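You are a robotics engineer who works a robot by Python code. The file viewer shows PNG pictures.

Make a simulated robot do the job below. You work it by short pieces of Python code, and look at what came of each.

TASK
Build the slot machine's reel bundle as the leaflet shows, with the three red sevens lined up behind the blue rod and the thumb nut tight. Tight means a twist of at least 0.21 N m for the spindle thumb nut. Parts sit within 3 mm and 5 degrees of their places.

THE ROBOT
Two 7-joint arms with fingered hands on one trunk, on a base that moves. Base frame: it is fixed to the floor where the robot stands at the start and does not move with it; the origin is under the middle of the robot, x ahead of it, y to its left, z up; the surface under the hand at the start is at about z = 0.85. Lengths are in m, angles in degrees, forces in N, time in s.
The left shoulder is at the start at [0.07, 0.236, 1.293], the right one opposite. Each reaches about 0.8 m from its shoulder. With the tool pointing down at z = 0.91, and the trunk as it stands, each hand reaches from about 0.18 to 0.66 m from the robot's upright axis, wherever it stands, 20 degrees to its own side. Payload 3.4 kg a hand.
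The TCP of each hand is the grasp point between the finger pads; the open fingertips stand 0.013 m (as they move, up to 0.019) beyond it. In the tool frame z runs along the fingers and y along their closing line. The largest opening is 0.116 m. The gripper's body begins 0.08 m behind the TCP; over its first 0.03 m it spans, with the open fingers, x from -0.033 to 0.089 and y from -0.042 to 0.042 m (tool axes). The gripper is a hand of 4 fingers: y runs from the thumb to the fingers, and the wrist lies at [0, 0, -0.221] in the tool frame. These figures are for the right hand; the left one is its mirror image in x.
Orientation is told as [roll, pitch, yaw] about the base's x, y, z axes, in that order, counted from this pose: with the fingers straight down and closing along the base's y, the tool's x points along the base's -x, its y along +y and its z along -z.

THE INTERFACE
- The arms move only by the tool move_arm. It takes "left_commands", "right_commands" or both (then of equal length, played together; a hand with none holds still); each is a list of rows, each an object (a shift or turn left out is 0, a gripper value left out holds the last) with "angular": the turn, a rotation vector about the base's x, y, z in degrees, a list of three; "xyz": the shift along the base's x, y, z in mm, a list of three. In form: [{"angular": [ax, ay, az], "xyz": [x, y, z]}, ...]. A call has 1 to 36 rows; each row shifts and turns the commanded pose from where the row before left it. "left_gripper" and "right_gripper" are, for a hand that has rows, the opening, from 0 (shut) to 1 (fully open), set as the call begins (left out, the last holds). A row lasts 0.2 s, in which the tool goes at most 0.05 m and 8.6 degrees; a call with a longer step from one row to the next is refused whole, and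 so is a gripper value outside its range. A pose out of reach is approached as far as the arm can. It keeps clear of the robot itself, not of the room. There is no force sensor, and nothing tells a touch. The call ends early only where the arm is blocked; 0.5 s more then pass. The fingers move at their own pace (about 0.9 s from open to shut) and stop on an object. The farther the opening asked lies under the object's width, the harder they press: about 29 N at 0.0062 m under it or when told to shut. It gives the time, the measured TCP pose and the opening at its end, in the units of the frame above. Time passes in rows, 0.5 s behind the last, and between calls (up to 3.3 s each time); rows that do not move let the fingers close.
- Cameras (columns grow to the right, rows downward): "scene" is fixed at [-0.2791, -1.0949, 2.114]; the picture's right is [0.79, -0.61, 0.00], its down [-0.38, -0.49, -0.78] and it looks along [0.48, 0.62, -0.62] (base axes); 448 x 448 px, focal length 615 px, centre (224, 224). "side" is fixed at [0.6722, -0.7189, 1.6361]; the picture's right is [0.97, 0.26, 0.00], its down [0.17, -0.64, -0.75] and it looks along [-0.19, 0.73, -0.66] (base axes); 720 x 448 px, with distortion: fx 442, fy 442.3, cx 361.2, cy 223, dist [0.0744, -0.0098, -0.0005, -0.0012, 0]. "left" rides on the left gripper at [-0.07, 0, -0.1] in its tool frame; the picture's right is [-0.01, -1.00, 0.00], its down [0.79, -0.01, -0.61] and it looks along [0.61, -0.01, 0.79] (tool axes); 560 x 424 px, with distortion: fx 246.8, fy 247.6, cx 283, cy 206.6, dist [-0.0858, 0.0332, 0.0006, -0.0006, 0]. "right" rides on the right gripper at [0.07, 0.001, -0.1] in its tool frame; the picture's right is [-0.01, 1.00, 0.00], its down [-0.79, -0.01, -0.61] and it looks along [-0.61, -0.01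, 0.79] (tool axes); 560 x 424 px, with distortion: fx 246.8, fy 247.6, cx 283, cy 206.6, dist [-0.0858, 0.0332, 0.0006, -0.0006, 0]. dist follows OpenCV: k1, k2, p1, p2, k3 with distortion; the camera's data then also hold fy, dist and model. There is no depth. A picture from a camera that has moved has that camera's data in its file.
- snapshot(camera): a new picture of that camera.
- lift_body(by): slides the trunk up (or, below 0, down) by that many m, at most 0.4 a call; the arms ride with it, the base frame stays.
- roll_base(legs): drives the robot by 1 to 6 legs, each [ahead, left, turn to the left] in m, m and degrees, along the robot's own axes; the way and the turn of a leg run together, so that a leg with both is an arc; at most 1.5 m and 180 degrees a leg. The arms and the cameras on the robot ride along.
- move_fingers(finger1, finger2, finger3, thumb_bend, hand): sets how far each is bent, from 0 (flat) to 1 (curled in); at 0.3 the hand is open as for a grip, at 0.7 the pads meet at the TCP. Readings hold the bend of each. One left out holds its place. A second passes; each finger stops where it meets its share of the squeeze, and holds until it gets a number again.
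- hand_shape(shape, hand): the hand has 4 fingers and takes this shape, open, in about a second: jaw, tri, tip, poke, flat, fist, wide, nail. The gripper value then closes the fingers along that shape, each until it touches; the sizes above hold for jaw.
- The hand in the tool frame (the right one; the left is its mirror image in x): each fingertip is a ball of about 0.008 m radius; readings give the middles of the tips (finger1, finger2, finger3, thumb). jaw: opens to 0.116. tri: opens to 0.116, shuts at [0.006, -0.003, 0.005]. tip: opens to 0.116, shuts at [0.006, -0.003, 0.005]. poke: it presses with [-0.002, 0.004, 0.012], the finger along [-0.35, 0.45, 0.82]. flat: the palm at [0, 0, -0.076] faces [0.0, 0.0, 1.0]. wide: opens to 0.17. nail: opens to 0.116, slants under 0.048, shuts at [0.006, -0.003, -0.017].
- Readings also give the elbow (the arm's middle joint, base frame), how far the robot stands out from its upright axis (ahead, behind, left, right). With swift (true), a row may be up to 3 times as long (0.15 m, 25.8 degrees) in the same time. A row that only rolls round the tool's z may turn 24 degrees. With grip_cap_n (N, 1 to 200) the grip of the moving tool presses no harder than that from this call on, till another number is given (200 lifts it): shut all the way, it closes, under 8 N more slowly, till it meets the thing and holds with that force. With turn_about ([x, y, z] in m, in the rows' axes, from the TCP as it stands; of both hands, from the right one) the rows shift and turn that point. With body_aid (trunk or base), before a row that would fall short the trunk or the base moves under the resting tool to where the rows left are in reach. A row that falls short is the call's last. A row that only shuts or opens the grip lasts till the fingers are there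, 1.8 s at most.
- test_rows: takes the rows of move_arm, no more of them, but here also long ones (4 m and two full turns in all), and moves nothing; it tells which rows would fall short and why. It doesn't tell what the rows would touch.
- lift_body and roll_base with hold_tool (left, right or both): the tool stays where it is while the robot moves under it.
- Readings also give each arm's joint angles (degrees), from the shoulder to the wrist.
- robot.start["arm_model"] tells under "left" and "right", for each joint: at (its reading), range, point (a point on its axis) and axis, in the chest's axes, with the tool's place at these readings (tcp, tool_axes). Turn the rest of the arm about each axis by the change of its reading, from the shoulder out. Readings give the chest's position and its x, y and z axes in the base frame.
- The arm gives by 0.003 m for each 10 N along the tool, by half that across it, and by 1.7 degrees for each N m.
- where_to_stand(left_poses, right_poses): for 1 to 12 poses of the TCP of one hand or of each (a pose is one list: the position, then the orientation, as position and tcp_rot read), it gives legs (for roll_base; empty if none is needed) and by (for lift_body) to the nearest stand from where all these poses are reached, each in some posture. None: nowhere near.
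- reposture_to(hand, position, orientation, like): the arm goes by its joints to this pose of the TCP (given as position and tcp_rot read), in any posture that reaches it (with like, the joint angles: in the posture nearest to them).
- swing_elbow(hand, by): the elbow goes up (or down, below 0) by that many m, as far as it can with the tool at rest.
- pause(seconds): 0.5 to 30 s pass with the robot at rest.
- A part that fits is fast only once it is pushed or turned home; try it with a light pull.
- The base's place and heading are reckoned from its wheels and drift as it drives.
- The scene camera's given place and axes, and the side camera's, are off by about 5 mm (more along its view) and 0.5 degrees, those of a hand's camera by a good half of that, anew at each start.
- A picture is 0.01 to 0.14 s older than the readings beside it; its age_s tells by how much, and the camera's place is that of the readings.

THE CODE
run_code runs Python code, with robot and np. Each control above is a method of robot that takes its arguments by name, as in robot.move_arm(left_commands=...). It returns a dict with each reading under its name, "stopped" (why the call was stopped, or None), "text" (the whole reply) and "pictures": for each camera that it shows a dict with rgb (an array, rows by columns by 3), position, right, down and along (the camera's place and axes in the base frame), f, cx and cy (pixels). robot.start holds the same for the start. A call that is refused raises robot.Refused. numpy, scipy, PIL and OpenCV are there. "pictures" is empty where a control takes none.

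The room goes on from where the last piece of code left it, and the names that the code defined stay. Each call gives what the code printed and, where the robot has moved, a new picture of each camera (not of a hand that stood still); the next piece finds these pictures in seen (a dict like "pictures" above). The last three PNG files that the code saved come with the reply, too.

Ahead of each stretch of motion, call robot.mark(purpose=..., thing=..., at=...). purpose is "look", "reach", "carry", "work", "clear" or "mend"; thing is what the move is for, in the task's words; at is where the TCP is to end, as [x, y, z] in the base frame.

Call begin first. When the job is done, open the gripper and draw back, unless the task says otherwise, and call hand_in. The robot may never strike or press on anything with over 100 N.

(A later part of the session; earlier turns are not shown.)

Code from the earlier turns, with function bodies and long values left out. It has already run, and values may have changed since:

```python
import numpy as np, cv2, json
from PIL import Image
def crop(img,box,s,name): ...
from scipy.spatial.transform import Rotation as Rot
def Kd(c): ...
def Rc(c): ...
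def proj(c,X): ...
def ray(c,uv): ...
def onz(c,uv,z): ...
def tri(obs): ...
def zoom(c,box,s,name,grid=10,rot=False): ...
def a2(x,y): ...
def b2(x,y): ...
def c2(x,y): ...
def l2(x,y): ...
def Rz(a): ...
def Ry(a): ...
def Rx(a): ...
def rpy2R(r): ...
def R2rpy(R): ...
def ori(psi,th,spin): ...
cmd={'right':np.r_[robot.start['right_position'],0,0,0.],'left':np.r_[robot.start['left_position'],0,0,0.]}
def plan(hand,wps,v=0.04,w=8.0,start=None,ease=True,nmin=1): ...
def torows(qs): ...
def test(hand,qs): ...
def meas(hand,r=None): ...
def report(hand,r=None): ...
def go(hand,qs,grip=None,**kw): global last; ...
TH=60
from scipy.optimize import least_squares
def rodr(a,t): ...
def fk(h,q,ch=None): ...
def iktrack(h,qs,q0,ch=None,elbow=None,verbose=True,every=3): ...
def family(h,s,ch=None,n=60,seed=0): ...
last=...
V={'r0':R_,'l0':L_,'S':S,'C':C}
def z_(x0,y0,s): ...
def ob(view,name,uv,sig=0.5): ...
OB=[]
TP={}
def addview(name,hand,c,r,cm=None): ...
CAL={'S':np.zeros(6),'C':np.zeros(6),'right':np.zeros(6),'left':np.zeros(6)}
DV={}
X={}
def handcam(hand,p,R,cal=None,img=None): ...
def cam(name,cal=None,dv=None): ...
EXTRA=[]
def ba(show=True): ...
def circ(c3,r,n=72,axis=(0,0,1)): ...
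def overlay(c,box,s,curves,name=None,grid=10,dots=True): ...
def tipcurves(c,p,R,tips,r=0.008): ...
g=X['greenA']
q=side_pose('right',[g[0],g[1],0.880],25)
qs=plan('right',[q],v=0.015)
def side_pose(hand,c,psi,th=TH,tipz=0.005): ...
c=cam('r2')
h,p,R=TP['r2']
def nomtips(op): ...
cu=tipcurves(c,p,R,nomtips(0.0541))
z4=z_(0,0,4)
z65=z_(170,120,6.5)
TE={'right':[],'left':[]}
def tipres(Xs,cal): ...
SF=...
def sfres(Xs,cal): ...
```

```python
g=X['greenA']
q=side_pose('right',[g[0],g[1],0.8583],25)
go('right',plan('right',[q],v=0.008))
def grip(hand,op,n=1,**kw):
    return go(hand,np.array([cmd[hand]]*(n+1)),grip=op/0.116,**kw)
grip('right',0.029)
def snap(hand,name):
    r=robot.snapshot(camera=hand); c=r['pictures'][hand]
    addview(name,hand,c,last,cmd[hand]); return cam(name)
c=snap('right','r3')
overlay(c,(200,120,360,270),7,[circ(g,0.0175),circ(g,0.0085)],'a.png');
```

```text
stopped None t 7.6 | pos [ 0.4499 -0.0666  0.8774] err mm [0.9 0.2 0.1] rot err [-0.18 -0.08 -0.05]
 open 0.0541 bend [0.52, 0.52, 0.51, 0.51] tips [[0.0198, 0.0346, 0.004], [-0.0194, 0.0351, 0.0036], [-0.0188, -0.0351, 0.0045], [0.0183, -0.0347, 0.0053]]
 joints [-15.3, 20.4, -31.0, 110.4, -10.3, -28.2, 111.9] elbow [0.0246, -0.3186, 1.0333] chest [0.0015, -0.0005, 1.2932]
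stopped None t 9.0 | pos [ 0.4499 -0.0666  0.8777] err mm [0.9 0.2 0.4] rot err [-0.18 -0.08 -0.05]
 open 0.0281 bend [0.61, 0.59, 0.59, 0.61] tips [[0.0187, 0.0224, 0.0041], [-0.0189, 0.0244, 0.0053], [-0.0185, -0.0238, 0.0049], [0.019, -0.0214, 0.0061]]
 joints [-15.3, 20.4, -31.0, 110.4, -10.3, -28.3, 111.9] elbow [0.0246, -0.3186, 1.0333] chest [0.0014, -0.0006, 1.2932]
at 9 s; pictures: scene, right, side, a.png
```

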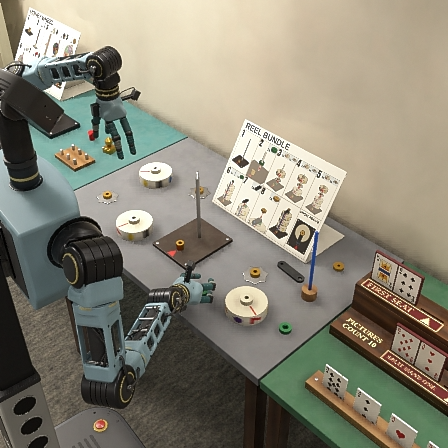

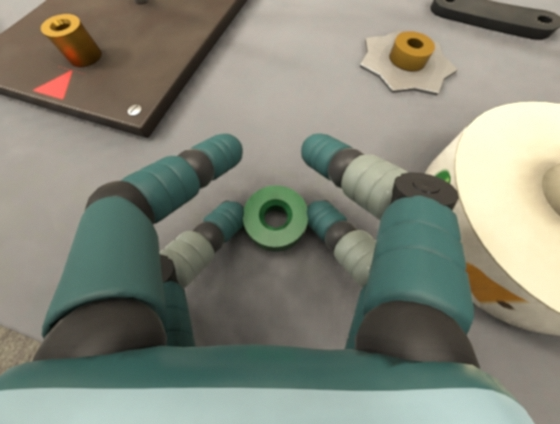

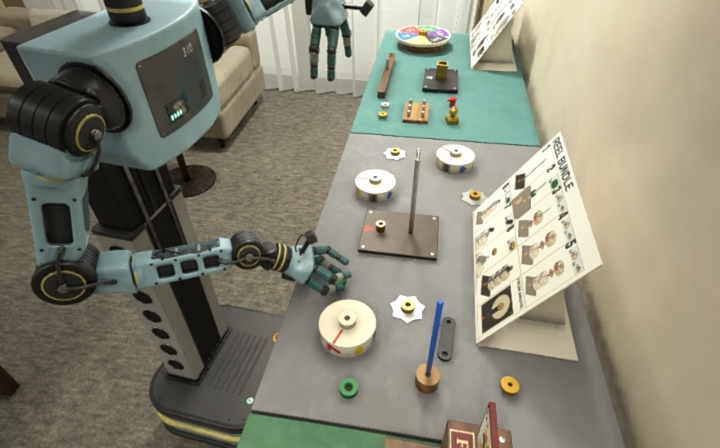

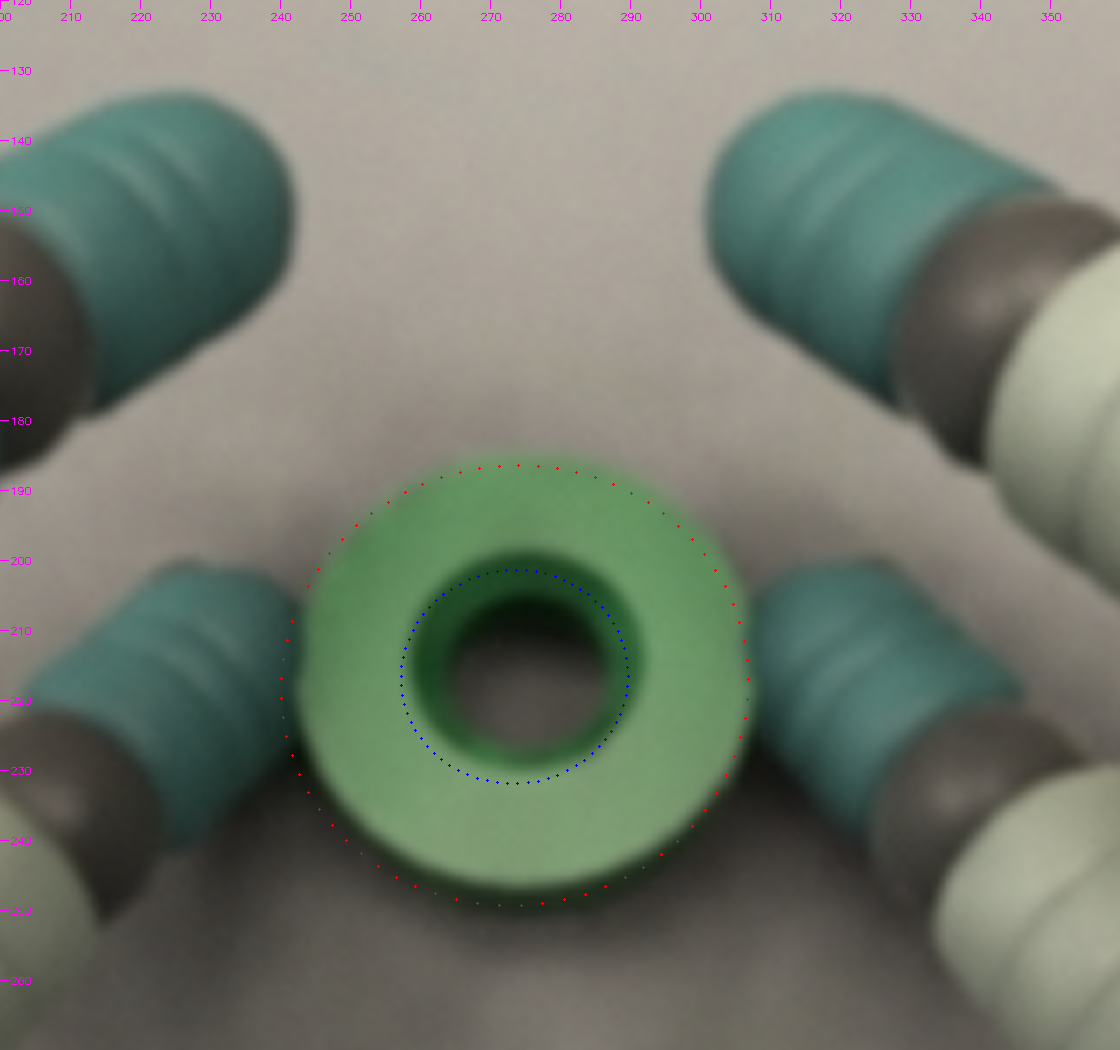

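```python
def diffimg(a,b,name,s=2):
    d=np.abs(cv2.GaussianBlur(a,(3,3),0).astype(int)-cv2.GaussianBlur(b,(3,3),0).astype(int)).max(2)
    Image.fromarray(cv2.resize(np.clip(d*4,0,255).astype(np.uint8),None,fx=s,fy=s)).save(name)
diffimg(V['S1']['rgb'],seen['side']['rgb'],'a.png')
def u(psi): return np.array([np.cos(np.radians(psi)),np.sin(np.radians(psi)),0])
SP=X['sptop'].copy(); PSR=35
g=X['greenA']
w1=side_pose('right',[g[0]+0.003,g[1]+0.004,0.90],26)
w2=side_pose('right',np.r_[SP[:2],1.09]-0.085*u(PSR),33)
w3=side_pose('right',np.r_[SP[:2],1.128]-0.030*u(PSR),PSR)
qs=plan('right',[w1,w2,w3],v=0.03)
r=test('right',np.r_[qs,plan('right',[side_pose('right',np.r_[SP[:2],1.128],PSR),side_pose('right',np.r_[SP[:2],0.87],PSR)],start=w3)[1:]])
if 'short' not in r['text']:
    robot.mark(purpose='carry',thing='green spacer',at=[float(x) for x in side_pose('right',np.r_[SP[:2],0.87],PSR)[:3]])
    go('right',qs)
    c=snap('right','r4')
    overlay(c,(200,120,360,340),6,[circ(X['sptop'],0.004),circ(X['spshoulder'],0.005),circ(X['spfoot'],0.005)],'b.png')
```

```text
22 rows: every row is in reach
right fingertips at the last pose, as now bent (base frame): [[0.605, 0.118, 0.904], [0.592, 0.106, 0.87], [0.564, 0.146, 0.87], [0.581, 0.155, 0.903]]
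stopped None t 12.4 | pos [0.5563 0.1132 1.1475] err mm [-1.3  1.3  0.5] rot err [-0.08 -0.06  0.13]
 open 0.0292 bend [0.6, 0.6, 0.6, 0.6] tips [[0.0186, 0.0213, 0.0049], [-0.019, 0.0226, 0.0056], [-0.0191, -0.0222, 0.0056], [0.019, -0.0214, 0.0061]]
 joints [32.3, -7.8, -38.8, 103.0, 5.3, -72.8, 101.7] elbow [0.2343, -0.1818, 1.0776] chest [0.0028, 0.0015, 1.2927]
at 12 s; pictures: scene, right, side, a.png, b.png
```

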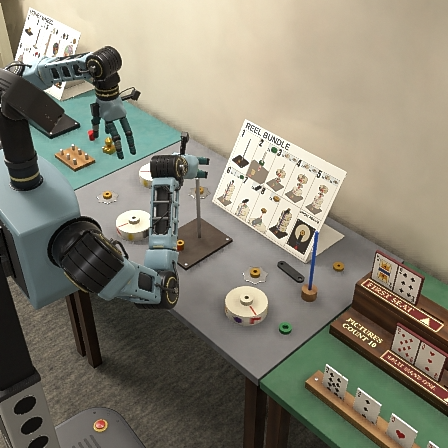

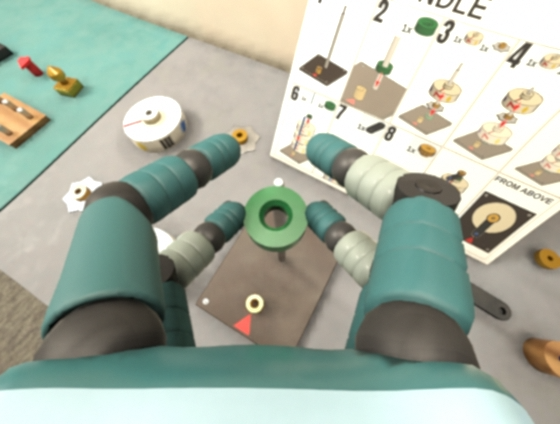

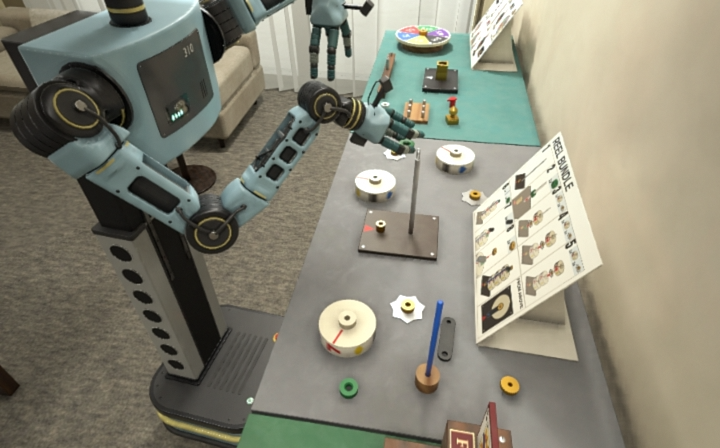

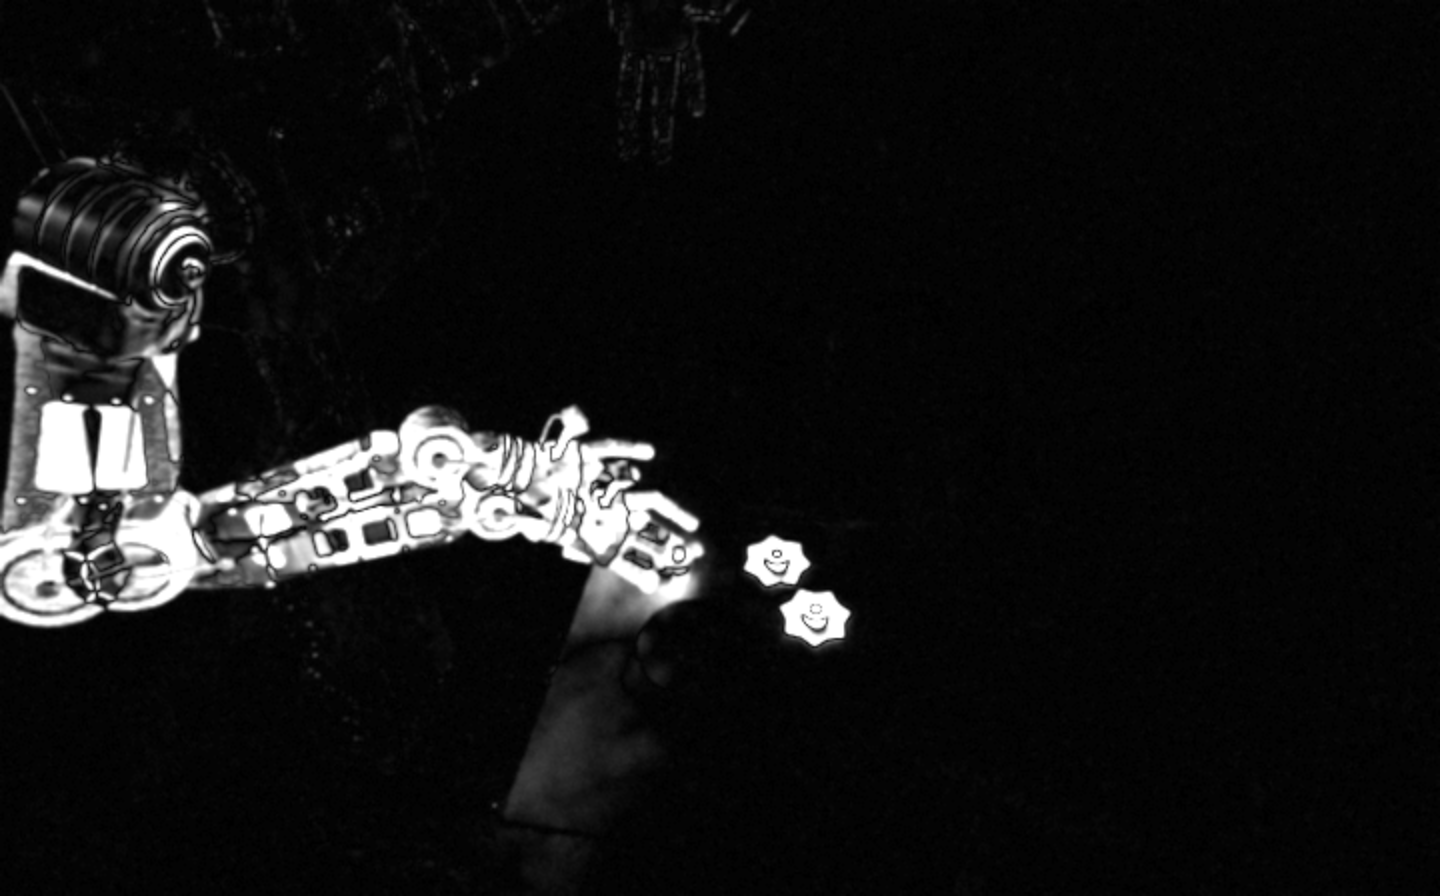

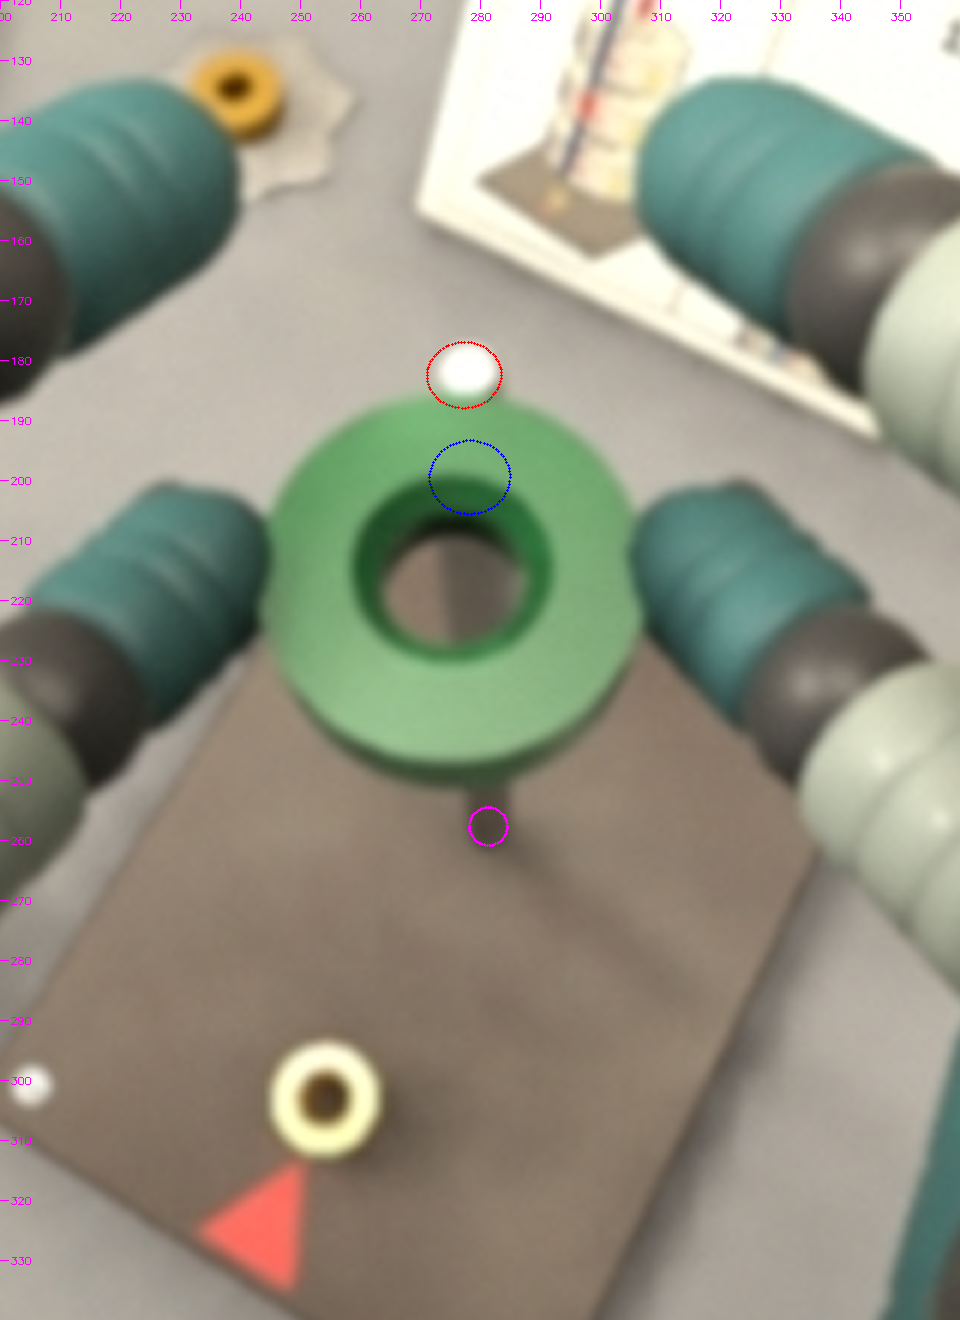

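```python
z6=z_(200,120,6)
for k,uv in [('sptop',z6(467,369)),('socket',z6(325,1099)),('s2',z6(31,1085)),('starC',z6(235,88))]: ob('r4',k,uv,0.4)
zoom(V['r4'],(270,0,560,270),4.8,'a.png',grid=0)
# circle fit on image edges
def edgefit(c,cen,r,axis=(0,0,1),ang=None,w=3,n=72,pol=0,chan=None):
    img=c['rgb'].astype(np.float32)
    if chan is not None: img=(img@np.array(chan,np.float32))[:,:,None]
    from scipy.ndimage import map_coordinates
    t=np.radians(np.linspace(0,360,n,endpoint=False) if ang is None else np.array(ang,float))
    a=np.array(axis,float); a/=np.linalg.norm(a); e1=np.array([1.,0,0])-a*a[0]; e1/=np.linalg.norm(e1); e2=np.cross(a,e1)
    f=lambda tt,rr=r: proj(c,cen+rr*(np.outer(np.cos(tt),e1)+np.outer(np.sin(tt),e2)))
    p=f(t); d=f(t+0.01)-p; nn=np.c_[d[:,1],-d[:,0]]; nn/=np.linalg.norm(nn,axis=1,keepdims=True)
    nn*=np.sign(np.sum(nn*(f(t,r*1.01)-p),1))[:,None]
    ss=np.arange(-w,w+0.01,0.25); out=[];st=[]
    for pi,ni in zip(p,nn):
        g=lambda o:np.array([map_coordinates(img[:,:,k],[pi[1]+(ss+o)*ni[1],pi[0]+(ss+o)*ni[0]],order=1,mode='nearest') for k in range(img.shape[2])])
        D=g(0.7)-g(-0.7); m=np.linalg.norm(D,axis=0) if pol==0 else np.maximum(pol*D.sum(0),0)
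        i=np.argmax(m); ww=np.maximum(m-0.7*m[i],0)*(np.abs(ss-ss[i])<1.6)
        out.append(pi+ni*(ww@ss/max(ww.sum(),1e-9))); st.append(m[i] if 0<i<len(ss)-1 else 0)
    return np.array(out),np.array(st)
def fitcirc(c,uv,z,r=None,c0=None):
    Pp=onz(c,uv,z)[:,:2]; c0=Pp.mean(0) if c0 is None else c0[:2]
    s=least_squares(lambda x:(np.linalg.norm(Pp-x[:2],axis=1)-(x[2] if r is None else r))/0.0002,np.r_[c0,np.linalg.norm(Pp-c0,axis=1).mean()],loss='soft_l1',x_scale=1e-3)
    return s.x,np.median(np.abs(s.fun))*0.2
def findcirc(c,cen,r,thr=8,fixr=False,**kw):
    cen=np.array(cen,float)
    for it in range(3):
        uv,st=edgefit(c,cen,r,**kw); x,e=fitcirc(c,uv[st>thr],cen[2],r if fixr else None,cen); cen[:2]=x[:2]
        if not fixr: r=x[2]
    return cen,r,e,uv[st>thr]
ba(False); print({k:X[k] for k in['sptop','spfoot','socket']},CAL['right'])
def toolpose(name):
    h,p,R=TP[name]; d=DV.get(name,np.zeros(6)); return p+d[:3],Rot.from_rotvec(d[3:]).as_matrix()@R
c=cam('r4'); p,R=toolpose('r4'); ball=p+R@[-0.019,0,0.005]
cen,r,e,uv=findcirc(c,ball+[0,0,0.0016],0.0085); print('hole',cen,r,e,'ball',ball,'cmd ball',cmd['right'][:3]+ori(*cmd['right'][3:])@[-0.019,0,0.005])
print('to go',X['sptop']-cen)
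```

```text
{'sptop': array([0.5782, 0.1261, 1.1105]), 'spfoot': array([0.5782, 0.1261, 0.8607]), 'socket': array([0.5003, 0.118 , 0.8825])} [-0.0052  0.004   0.0038 -0.0021 -0.0012  0.003 ]
hole [0.5533 0.1095 1.1295] 0.008822170960703242 0.018758402036537537 ball [0.5527 0.1094 1.1279] cmd ball [0.5534 0.109  1.128 ]
to go [ 0.0249  0.0166 -0.019 ]
at 12 s; pictures: a.png
```

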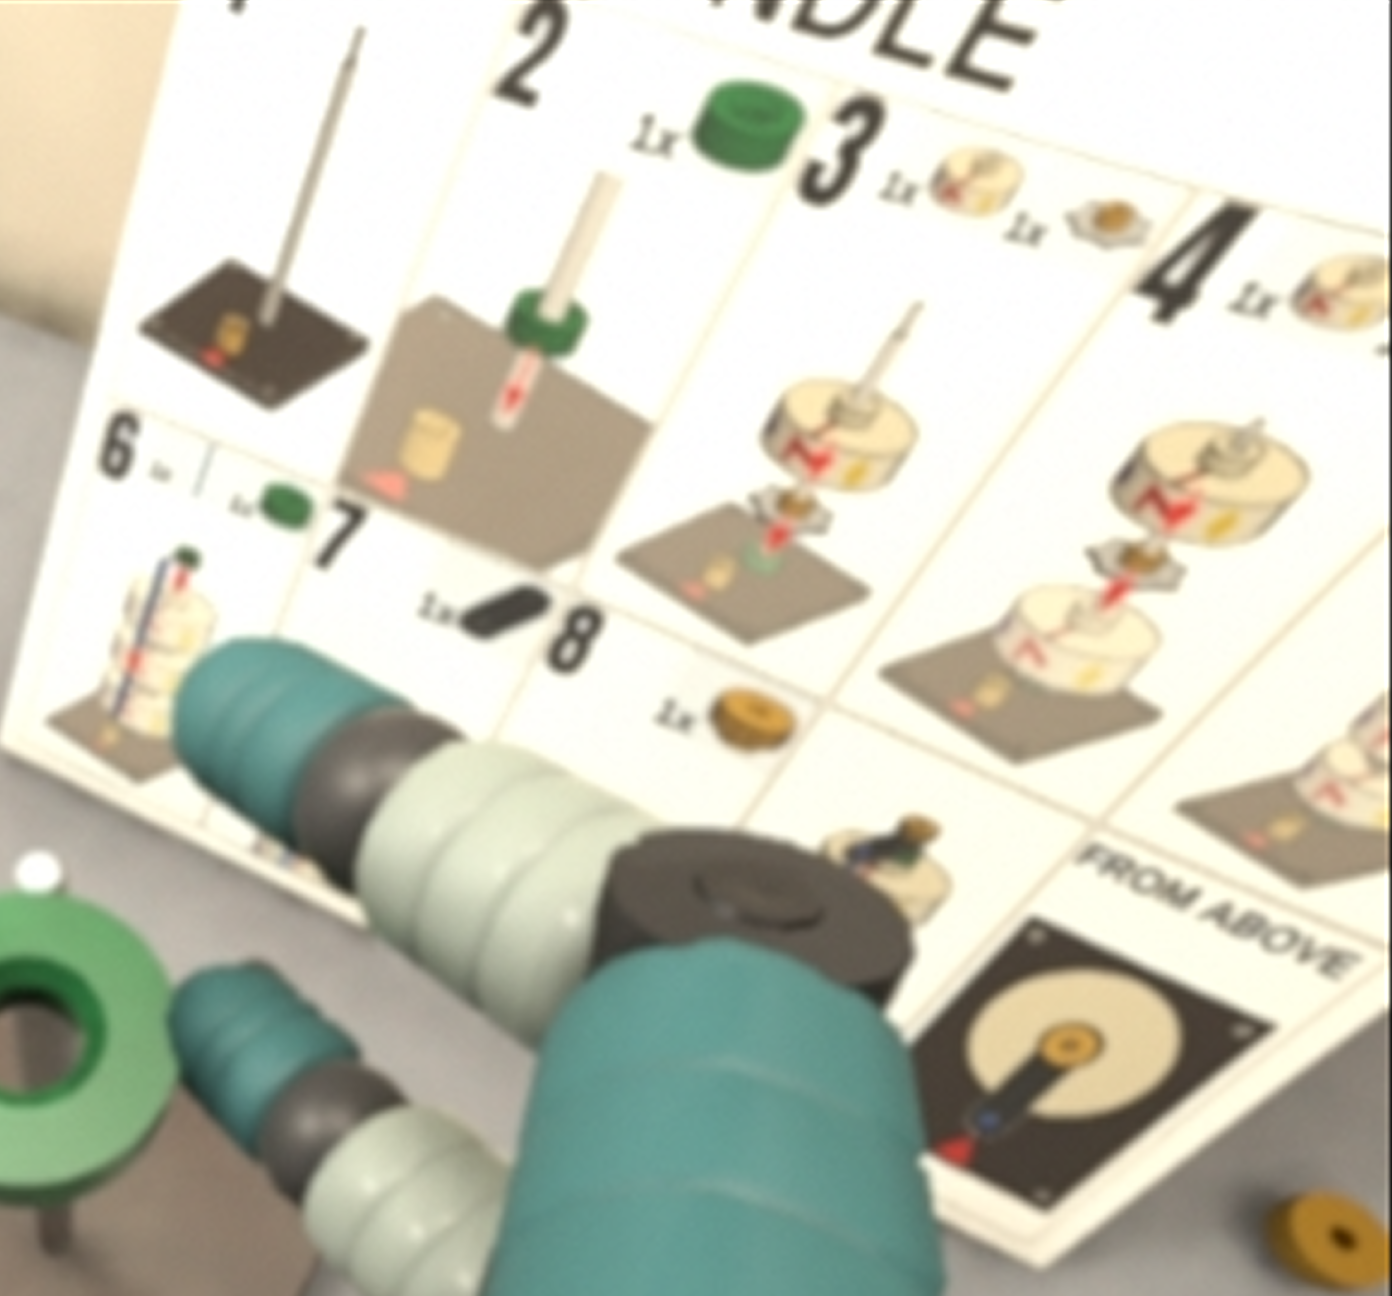

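```python
def shift(hand,d,base=None):
    q=(cmd[hand] if base is None else base).copy(); q[:3]+=d; return q
d=X['sptop']-cen
w1=shift('right',[d[0],d[1],-0.003]); w2=shift('right',[d[0],d[1],-0.031])
qs=np.r_[plan('right',[w1],v=0.012),plan('right',[w2],v=0.008,start=w1)[1:]]
go('right',qs)
c=snap('right','r5'); p,R=toolpose('r5'); ball=p+R@[-0.019,0,0.005]
overlay(c,(220,140,340,280),8,[circ(X['sptop'],0.004),circ(X['spshoulder'],0.005),circ(X['spfoot'],0.005)],'b.png')
cen,r,e,uv=findcirc(c,ball+[0,0,0.0016],0.0085); print('hole',cen,r,e,'ball',ball,X['sptop']-cen)
```

```text
stopped None t 15.5 | pos [0.5811 0.1279 1.1161] err mm [-1.4 -0.6  0.1] rot err [-0.18 -0.   -0.16]
 open 0.0289 bend [0.6, 0.6, 0.6, 0.6] tips [[0.0186, 0.0213, 0.0049], [-0.0196, 0.0218, 0.0056], [-0.0191, -0.0222, 0.0056], [0.019, -0.0214, 0.0061]]
 joints [33.5, -8.7, -39.5, 93.6, 5.3, -64.9, 101.9] elbow [0.2355, -0.178, 1.0834] chest [0.0026, 0.0011, 1.293]
hole [0.5781 0.1257 1.0982] 0.008715173770172707 0.07262274753049199 ball [0.5776 0.1251 1.0966] [0.0001 0.0004 0.0123]
at 16 s; pictures: scene, right, side, b.png
```

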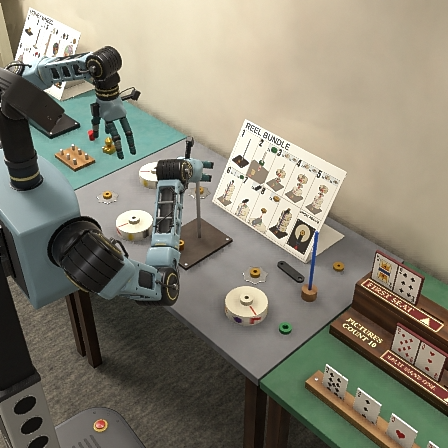

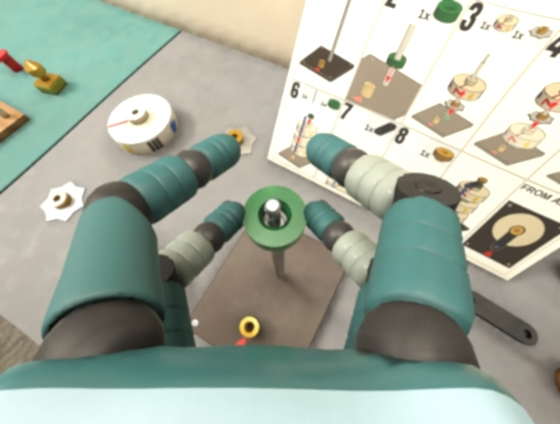

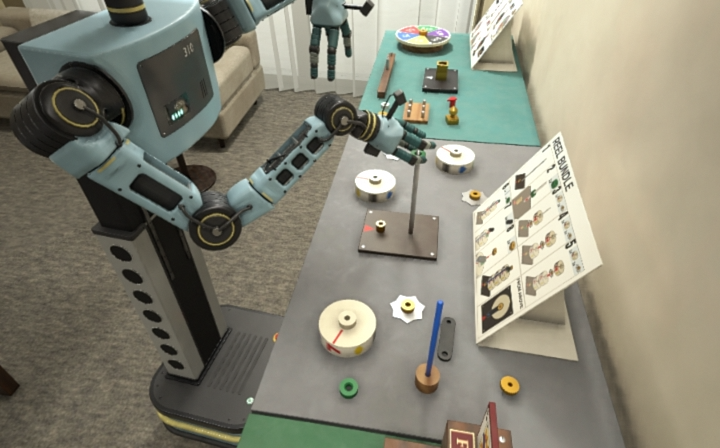

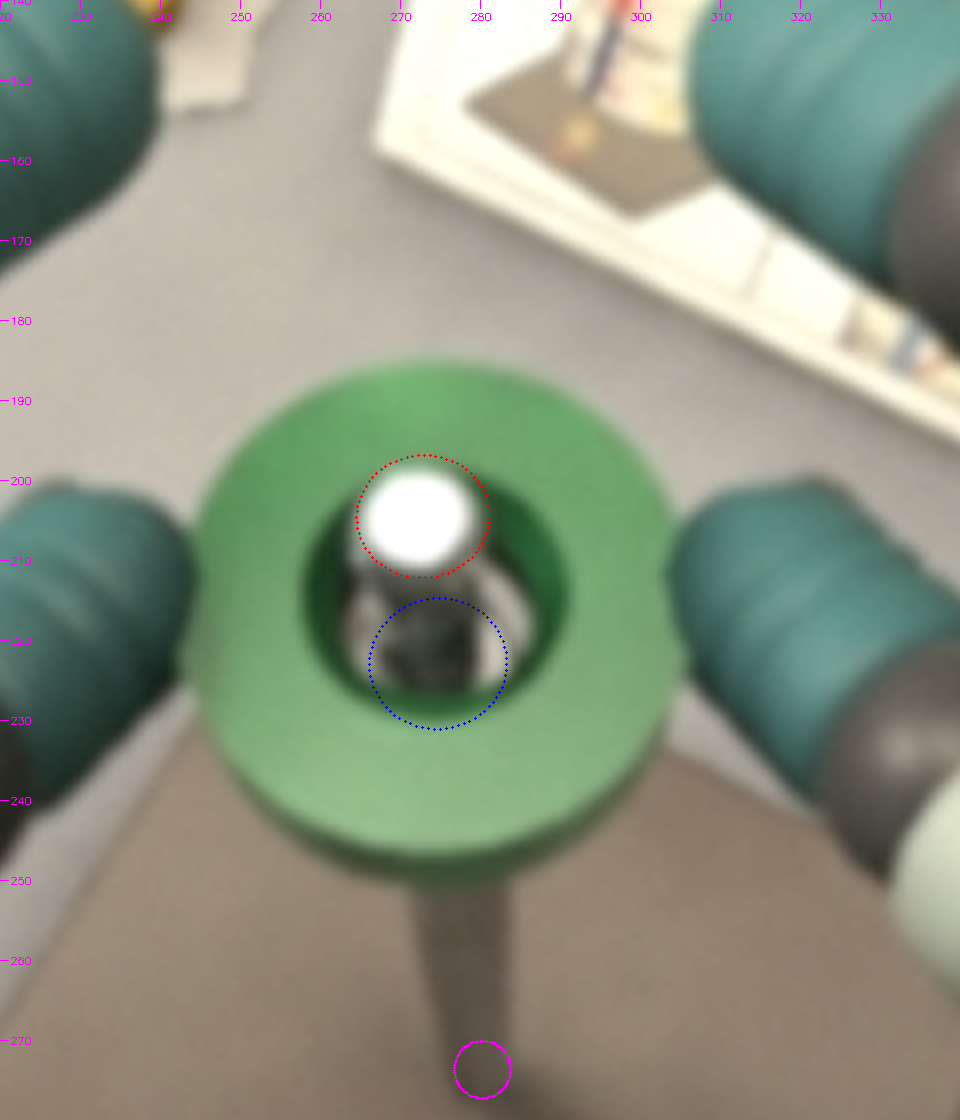

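```python
z8=z_(220,140,8); ob('r5','sptop',z8(417,517),0.4)
uv0=proj(c,cen)[0]
go('right',plan('right',[shift('right',[0,0.0003,-0.026])],v=0.006))
c=snap('right','r6'); p,R=toolpose('r6'); ball=p+R@[-0.019,0,0.005]
overlay(c,(220,140,340,280),8,[circ(X['sptop'],0.004),circ(X['spshoulder'],0.006),circ(X['spfoot'],0.006)],'b.png');
```

```text
stopped None t 17.1 | pos [0.583  0.1278 1.0911] err mm [ 0.5 -1.   1.1] rot err [-0.02 -0.14  0.03]
 open 0.0291 bend [0.6, 0.6, 0.6, 0.6] tips [[0.0186, 0.0213, 0.0049], [-0.0196, 0.0218, 0.0056], [-0.0191, -0.0222, 0.0056], [0.019, -0.0214, 0.0061]]
 joints [31.2, -8.1, -40.1, 91.7, 4.3, -60.8, 101.8] elbow [0.2269, -0.179, 1.0758] chest [0.0023, 0.0011, 1.293]
at 17 s; pictures: scene, right, side, b.png
```

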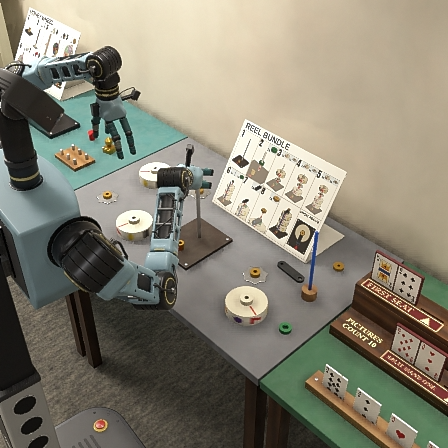

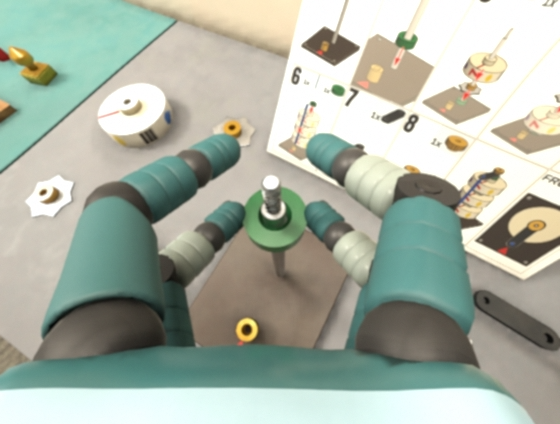

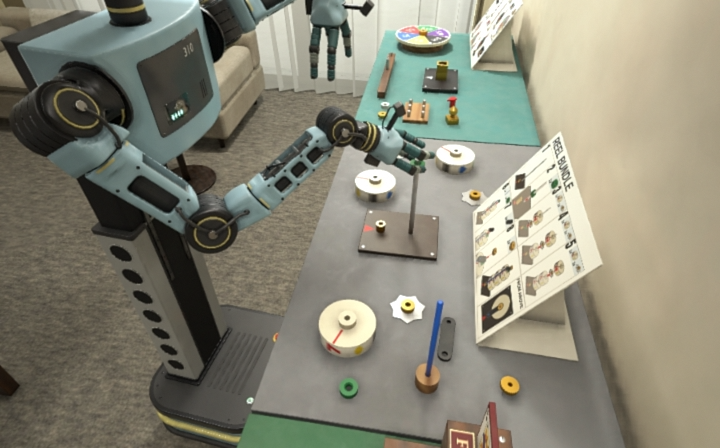

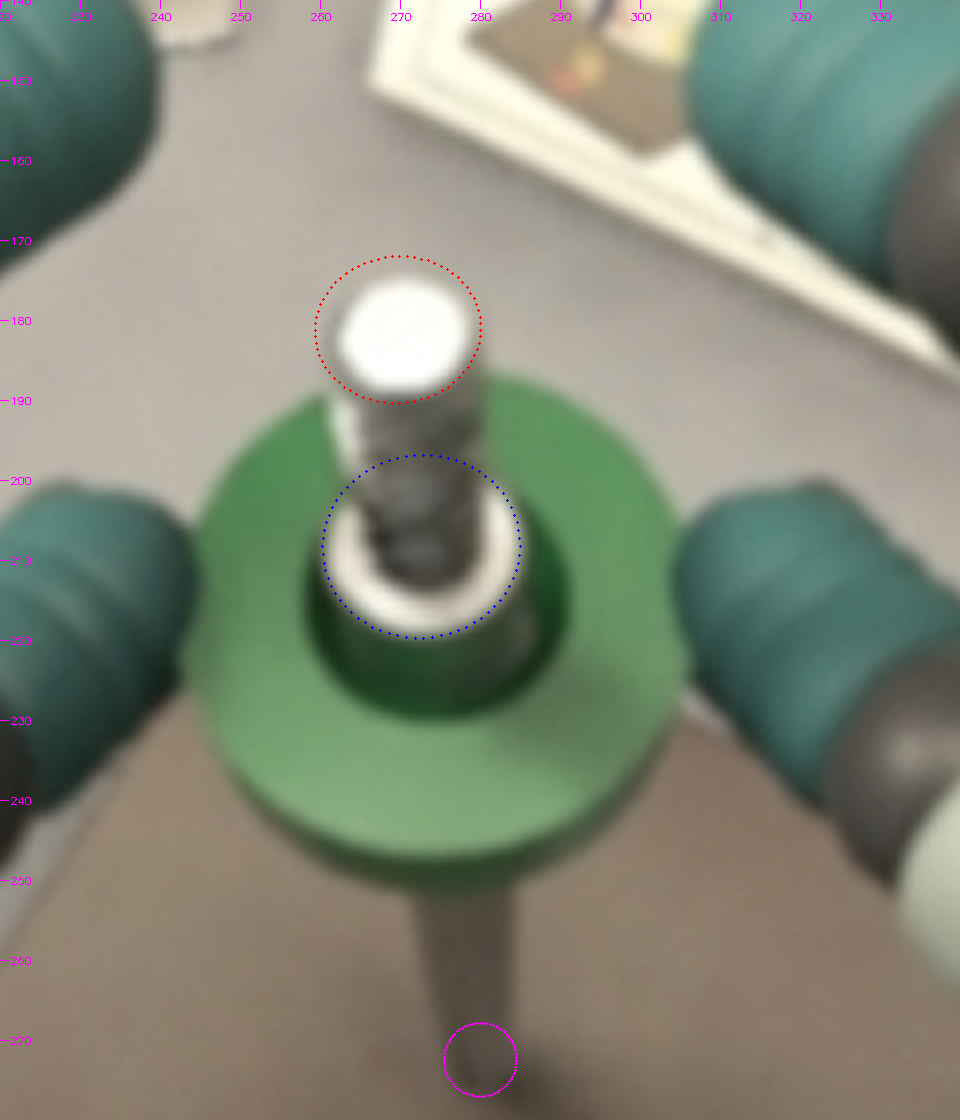

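```python
ob('r6','sptop',z8(404,336),0.4); ob('r6','spshoulder',z8(424,545),0.4)
def ballof(hand,q=None):
    q=cmd[hand] if q is None else q
    return q[:3]+ori(*q[3:])@[-0.019 if hand=='right' else 0.019,0,0.005]
b=ballof('right'); print(b)
w1=shift('right',[0,0,0.880-b[2]]); w2=shift('right',[0,0,0.8690-b[2]])
qs=np.r_[plan('right',[w1],v=0.018),plan('right',[w2],v=0.004,start=w1,ease=False)[1:]]
go('right',qs)
c=snap('right','r7'); p,R=toolpose('r7')
overlay(c,(200,0,360,280),5,[circ(X['spfoot']+[0,0,0.01],0.017),circ(X['spfoot']+[0,0,0.1],0.006),circ(X['spfoot']+[0,0,0.05],0.006)],'b.png');
```

```text
[0.5783 0.1259 1.071 ]
stopped None t 20.4 | pos [0.5822 0.1282 0.8874] err mm [-0.3 -0.6 -0.6] rot err [-0.08 -0.06  0.03]
 open 0.0289 bend [0.6, 0.6, 0.6, 0.6] tips [[0.0186, 0.0213, 0.0049], [-0.0196, 0.0218, 0.0056], [-0.0191, -0.0222, 0.0056], [0.019, -0.0214, 0.0061]]
 joints [23.0, -8.3, -42.3, 62.4, -3.4, -25.5, 104.7] elbow [0.1953, -0.177, 1.0583] chest [0.0022, 0.0015, 1.2928]
at 20 s; pictures: scene, right, side, b.png
```

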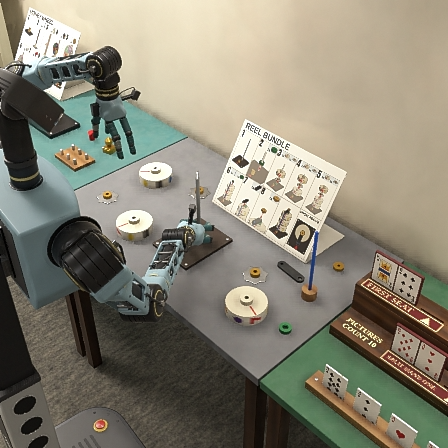

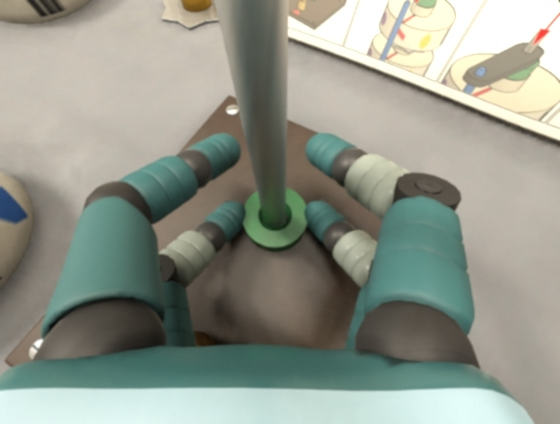

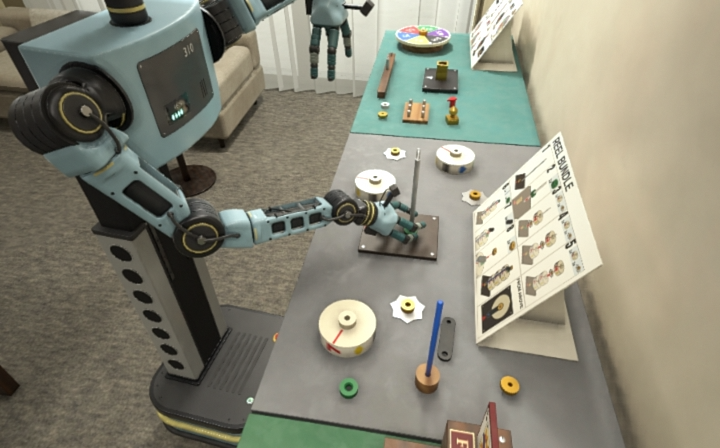

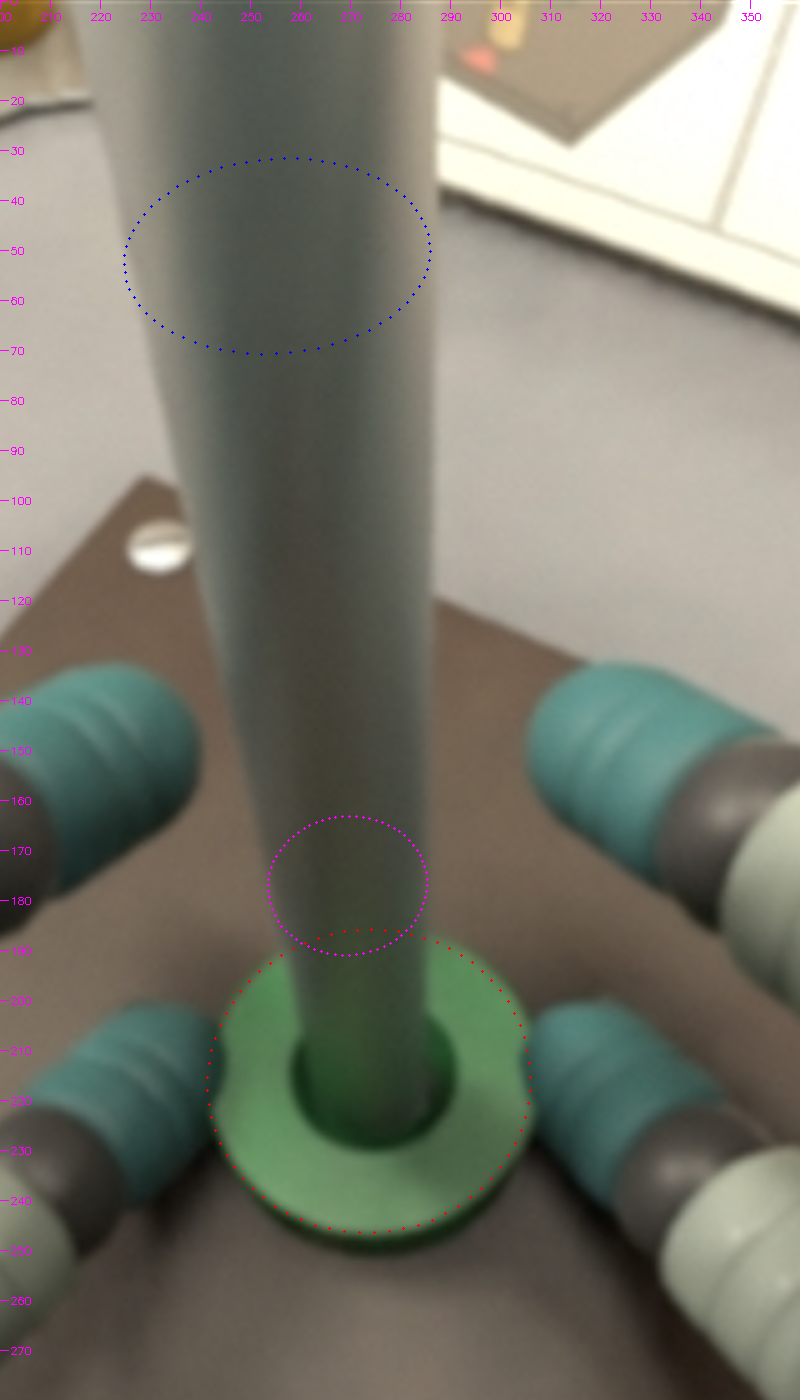

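```python
z5=z_(200,0,5); ob('r7','s3',z5(160,547),0.5)
OB[:]=[(o[0],'starA_old' if o[1]=='starA' else o[1],o[2],o[3]) for o in OB]; X['starA_old']=X['starA']
EXTRA[0]=lambda Xs,cal: np.array([Xs['s1'][2]-Xs['s2'][2],Xs['s1'][2]-Xs['s3'][2],Xs['s1'][2]-Xs['s4'][2],Xs['greenA'][2]-Xs['greenB'][2],Xs['reelA'][2]-Xs['reelB'][2],Xs['reelA'][2]-Xs['reelC'][2],Xs['starA_old'][2]-Xs['starB'][2],Xs['starA_old'][2]-Xs['starC'][2],Xs['linkA'][2]-Xs['linkB'][2]])/0.0005
ba(False); print({k:X[k] for k in['sptop','spshoulder','spfoot','socket']},CAL['right'])
V['S3']=seen['side']; V['C3']=seen['scene']
st=onz(cam('S3'),(407.7,305.5),0.8645)[0]; print(st)
c=cam('r3'); st,r,e,uv=findcirc(c,st,0.006,w=5); print(st,r,e)
cu=[circ(st,0.015),circ(st,0.006),circ(st-[0,0,0.012],0.039)]
Image.fromarray(np.hstack([overlay(cam('S3'),(380,280,440,340),10,cu),overlay(c,(350,0,470,120),5,cu)])).save('a.png')
```

```text
{'sptop': array([0.5782, 0.1262, 1.1101]), 'spshoulder': array([0.5782, 0.1263, 1.0834]), 'spfoot': array([0.5782, 0.1262, 0.8606]), 'socket': array([0.5002, 0.118 , 0.8825])} [-0.0052  0.004   0.0038 -0.0021 -0.0012  0.0031]
[ 0.6138 -0.1105  0.8645]
[ 0.6134 -0.1065  0.8645] 0.005908669052546202 0.06248721093538197
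at 20 s; pictures: a.png
```

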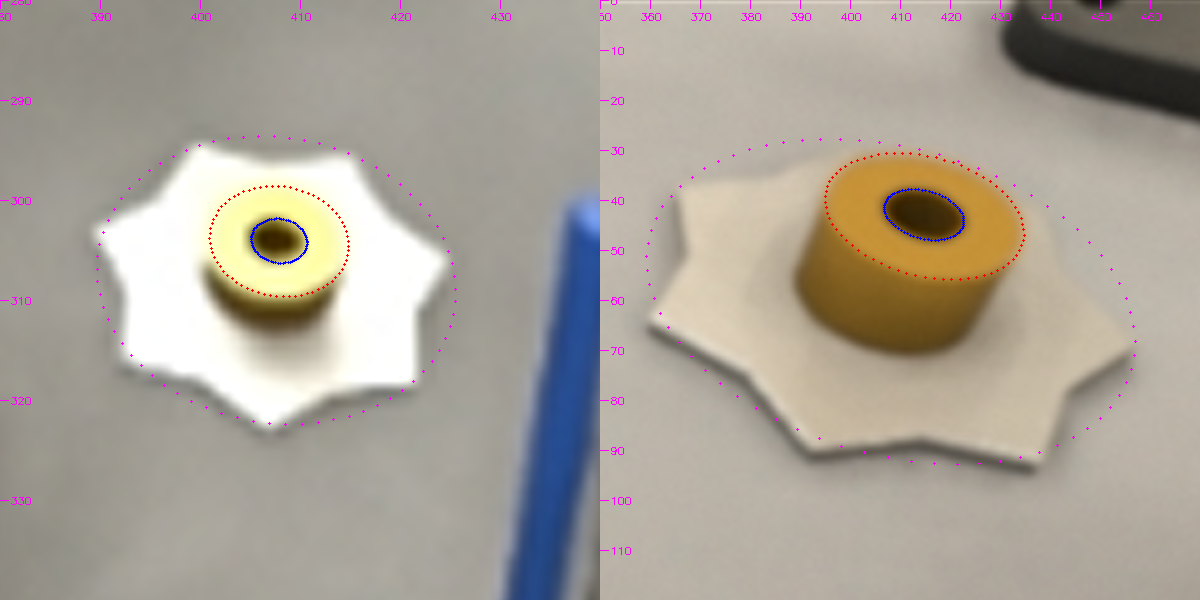

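```python
b=ballof('right')
w1=side_pose('right',b-0.008*u(PSR)+[0,0,0.018],PSR)
w2=side_pose('right',b-0.050*u(PSR)+[0,0,0.052],PSR)
w3=side_pose('right',[0.555,0.0,0.925],18)
w4=side_pose('right',[st[0]-0.005,st[1]+0.005,0.90],2)
w5=side_pose('right',[st[0],st[1],0.878],0)
qs=plan('right',[w1,w2,w3,w4,w5],v=0.025)
test('right',qs)
robot.mark(purpose='clear',thing='green spacer',at=[float(x) for x in w2[:3]])
grip('right',0.048)
k=int(np.argmin(np.linalg.norm(qs[:,:3]-w2[:3],axis=1)))
go('right',qs[:k+1])
robot.mark(purpose='reach',thing='star wheel',at=[float(x) for x in side_pose('right',[st[0],st[1],0.861],0)[:3]])
go('right',qs[k:])
c=snap('right','r8')
st2,r,e,uv=findcirc(c,st,0.015,w=4,ang=np.r_[-80:81:5]); print(st2,r,e)
st2,r,e,uv=findcirc(c,st,0.006,w=4); print(st2,r,e)
overlay(c,(190,120,370,310),6,[circ(st2,0.015),circ(st2,0.006),circ(st2-[0,0,0.012],0.015),circ(st2-[0,0,0.012],0.040)],'a.png');
```

```text
14 rows: every row is in reach
right fingertips at the last pose, as now bent (base frame): [[0.632, -0.129, 0.91], [0.613, -0.129, 0.877], [0.613, -0.084, 0.877], [0.632, -0.085, 0.91]]
stopped None t 21.7 | pos [0.5819 0.1272 0.8889] err mm [-0.6 -1.6  0.9] rot err [-0.06  0.08 -0.1 ]
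 open 0.0491 bend [0.54, 0.51, 0.54, 0.53] tips [[0.0187, 0.0313, 0.0049], [-0.0192, 0.0351, 0.004], [-0.0192, -0.0312, 0.0046], [0.0196, -0.0318, 0.005]]
 joints [23.0, -8.2, -42.3, 62.4, -3.1, -25.6, 104.6] elbow [0.194, -0.1777, 1.0547] chest [0.0038, 0.0009, 1.293]
stopped None t 23.1 | pos [0.5413 0.0887 0.9422] err mm [-0.9 -0.8  1.1] rot err [-0.25  0.19  0.27]
 open 0.0485 bend [0.54, 0.53, 0.53, 0.53] tips [[0.0187, 0.0313, 0.0049], [-0.0192, 0.0326, 0.0034], [-0.0185, -0.0326, 0.0049], [0.0196, -0.0318, 0.005]]
 joints [13.7, 1.7, -42.4, 90.5, -1.1, -40.5, 103.2] elbow [0.1556, -0.2248, 1.0314] chest [0.0041, 0.001, 1.2934]
stopped None t 26.4 | pos [ 0.6188 -0.1063  0.8966] err mm [ 0.2  0.2 -0.4] rot err [-0.05 -0.    0.01]
 open 0.0485 bend [0.53, 0.53, 0.53, 0.53] tips [[0.0187, 0.0313, 0.0049], [-0.0192, 0.0326, 0.0034], [-0.0185, -0.0326, 0.0049], [0.0196, -0.0318, 0.005]]
 joints [9.1, -2.4, -20.6, 82.2, -29.4, -37.1, 125.7] elbow [0.1395, -0.2143, 1.0263] chest [0.0041, 0.0008, 1.2932]
[ 0.6127 -0.1063  0.8645] 0.014838879708241094 0.03402999700848411
[ 0.6126 -0.1063  0.8645] 0.006088072212871148 0.021040491991449264
at 26 s; pictures: scene, right, side, a.png
```

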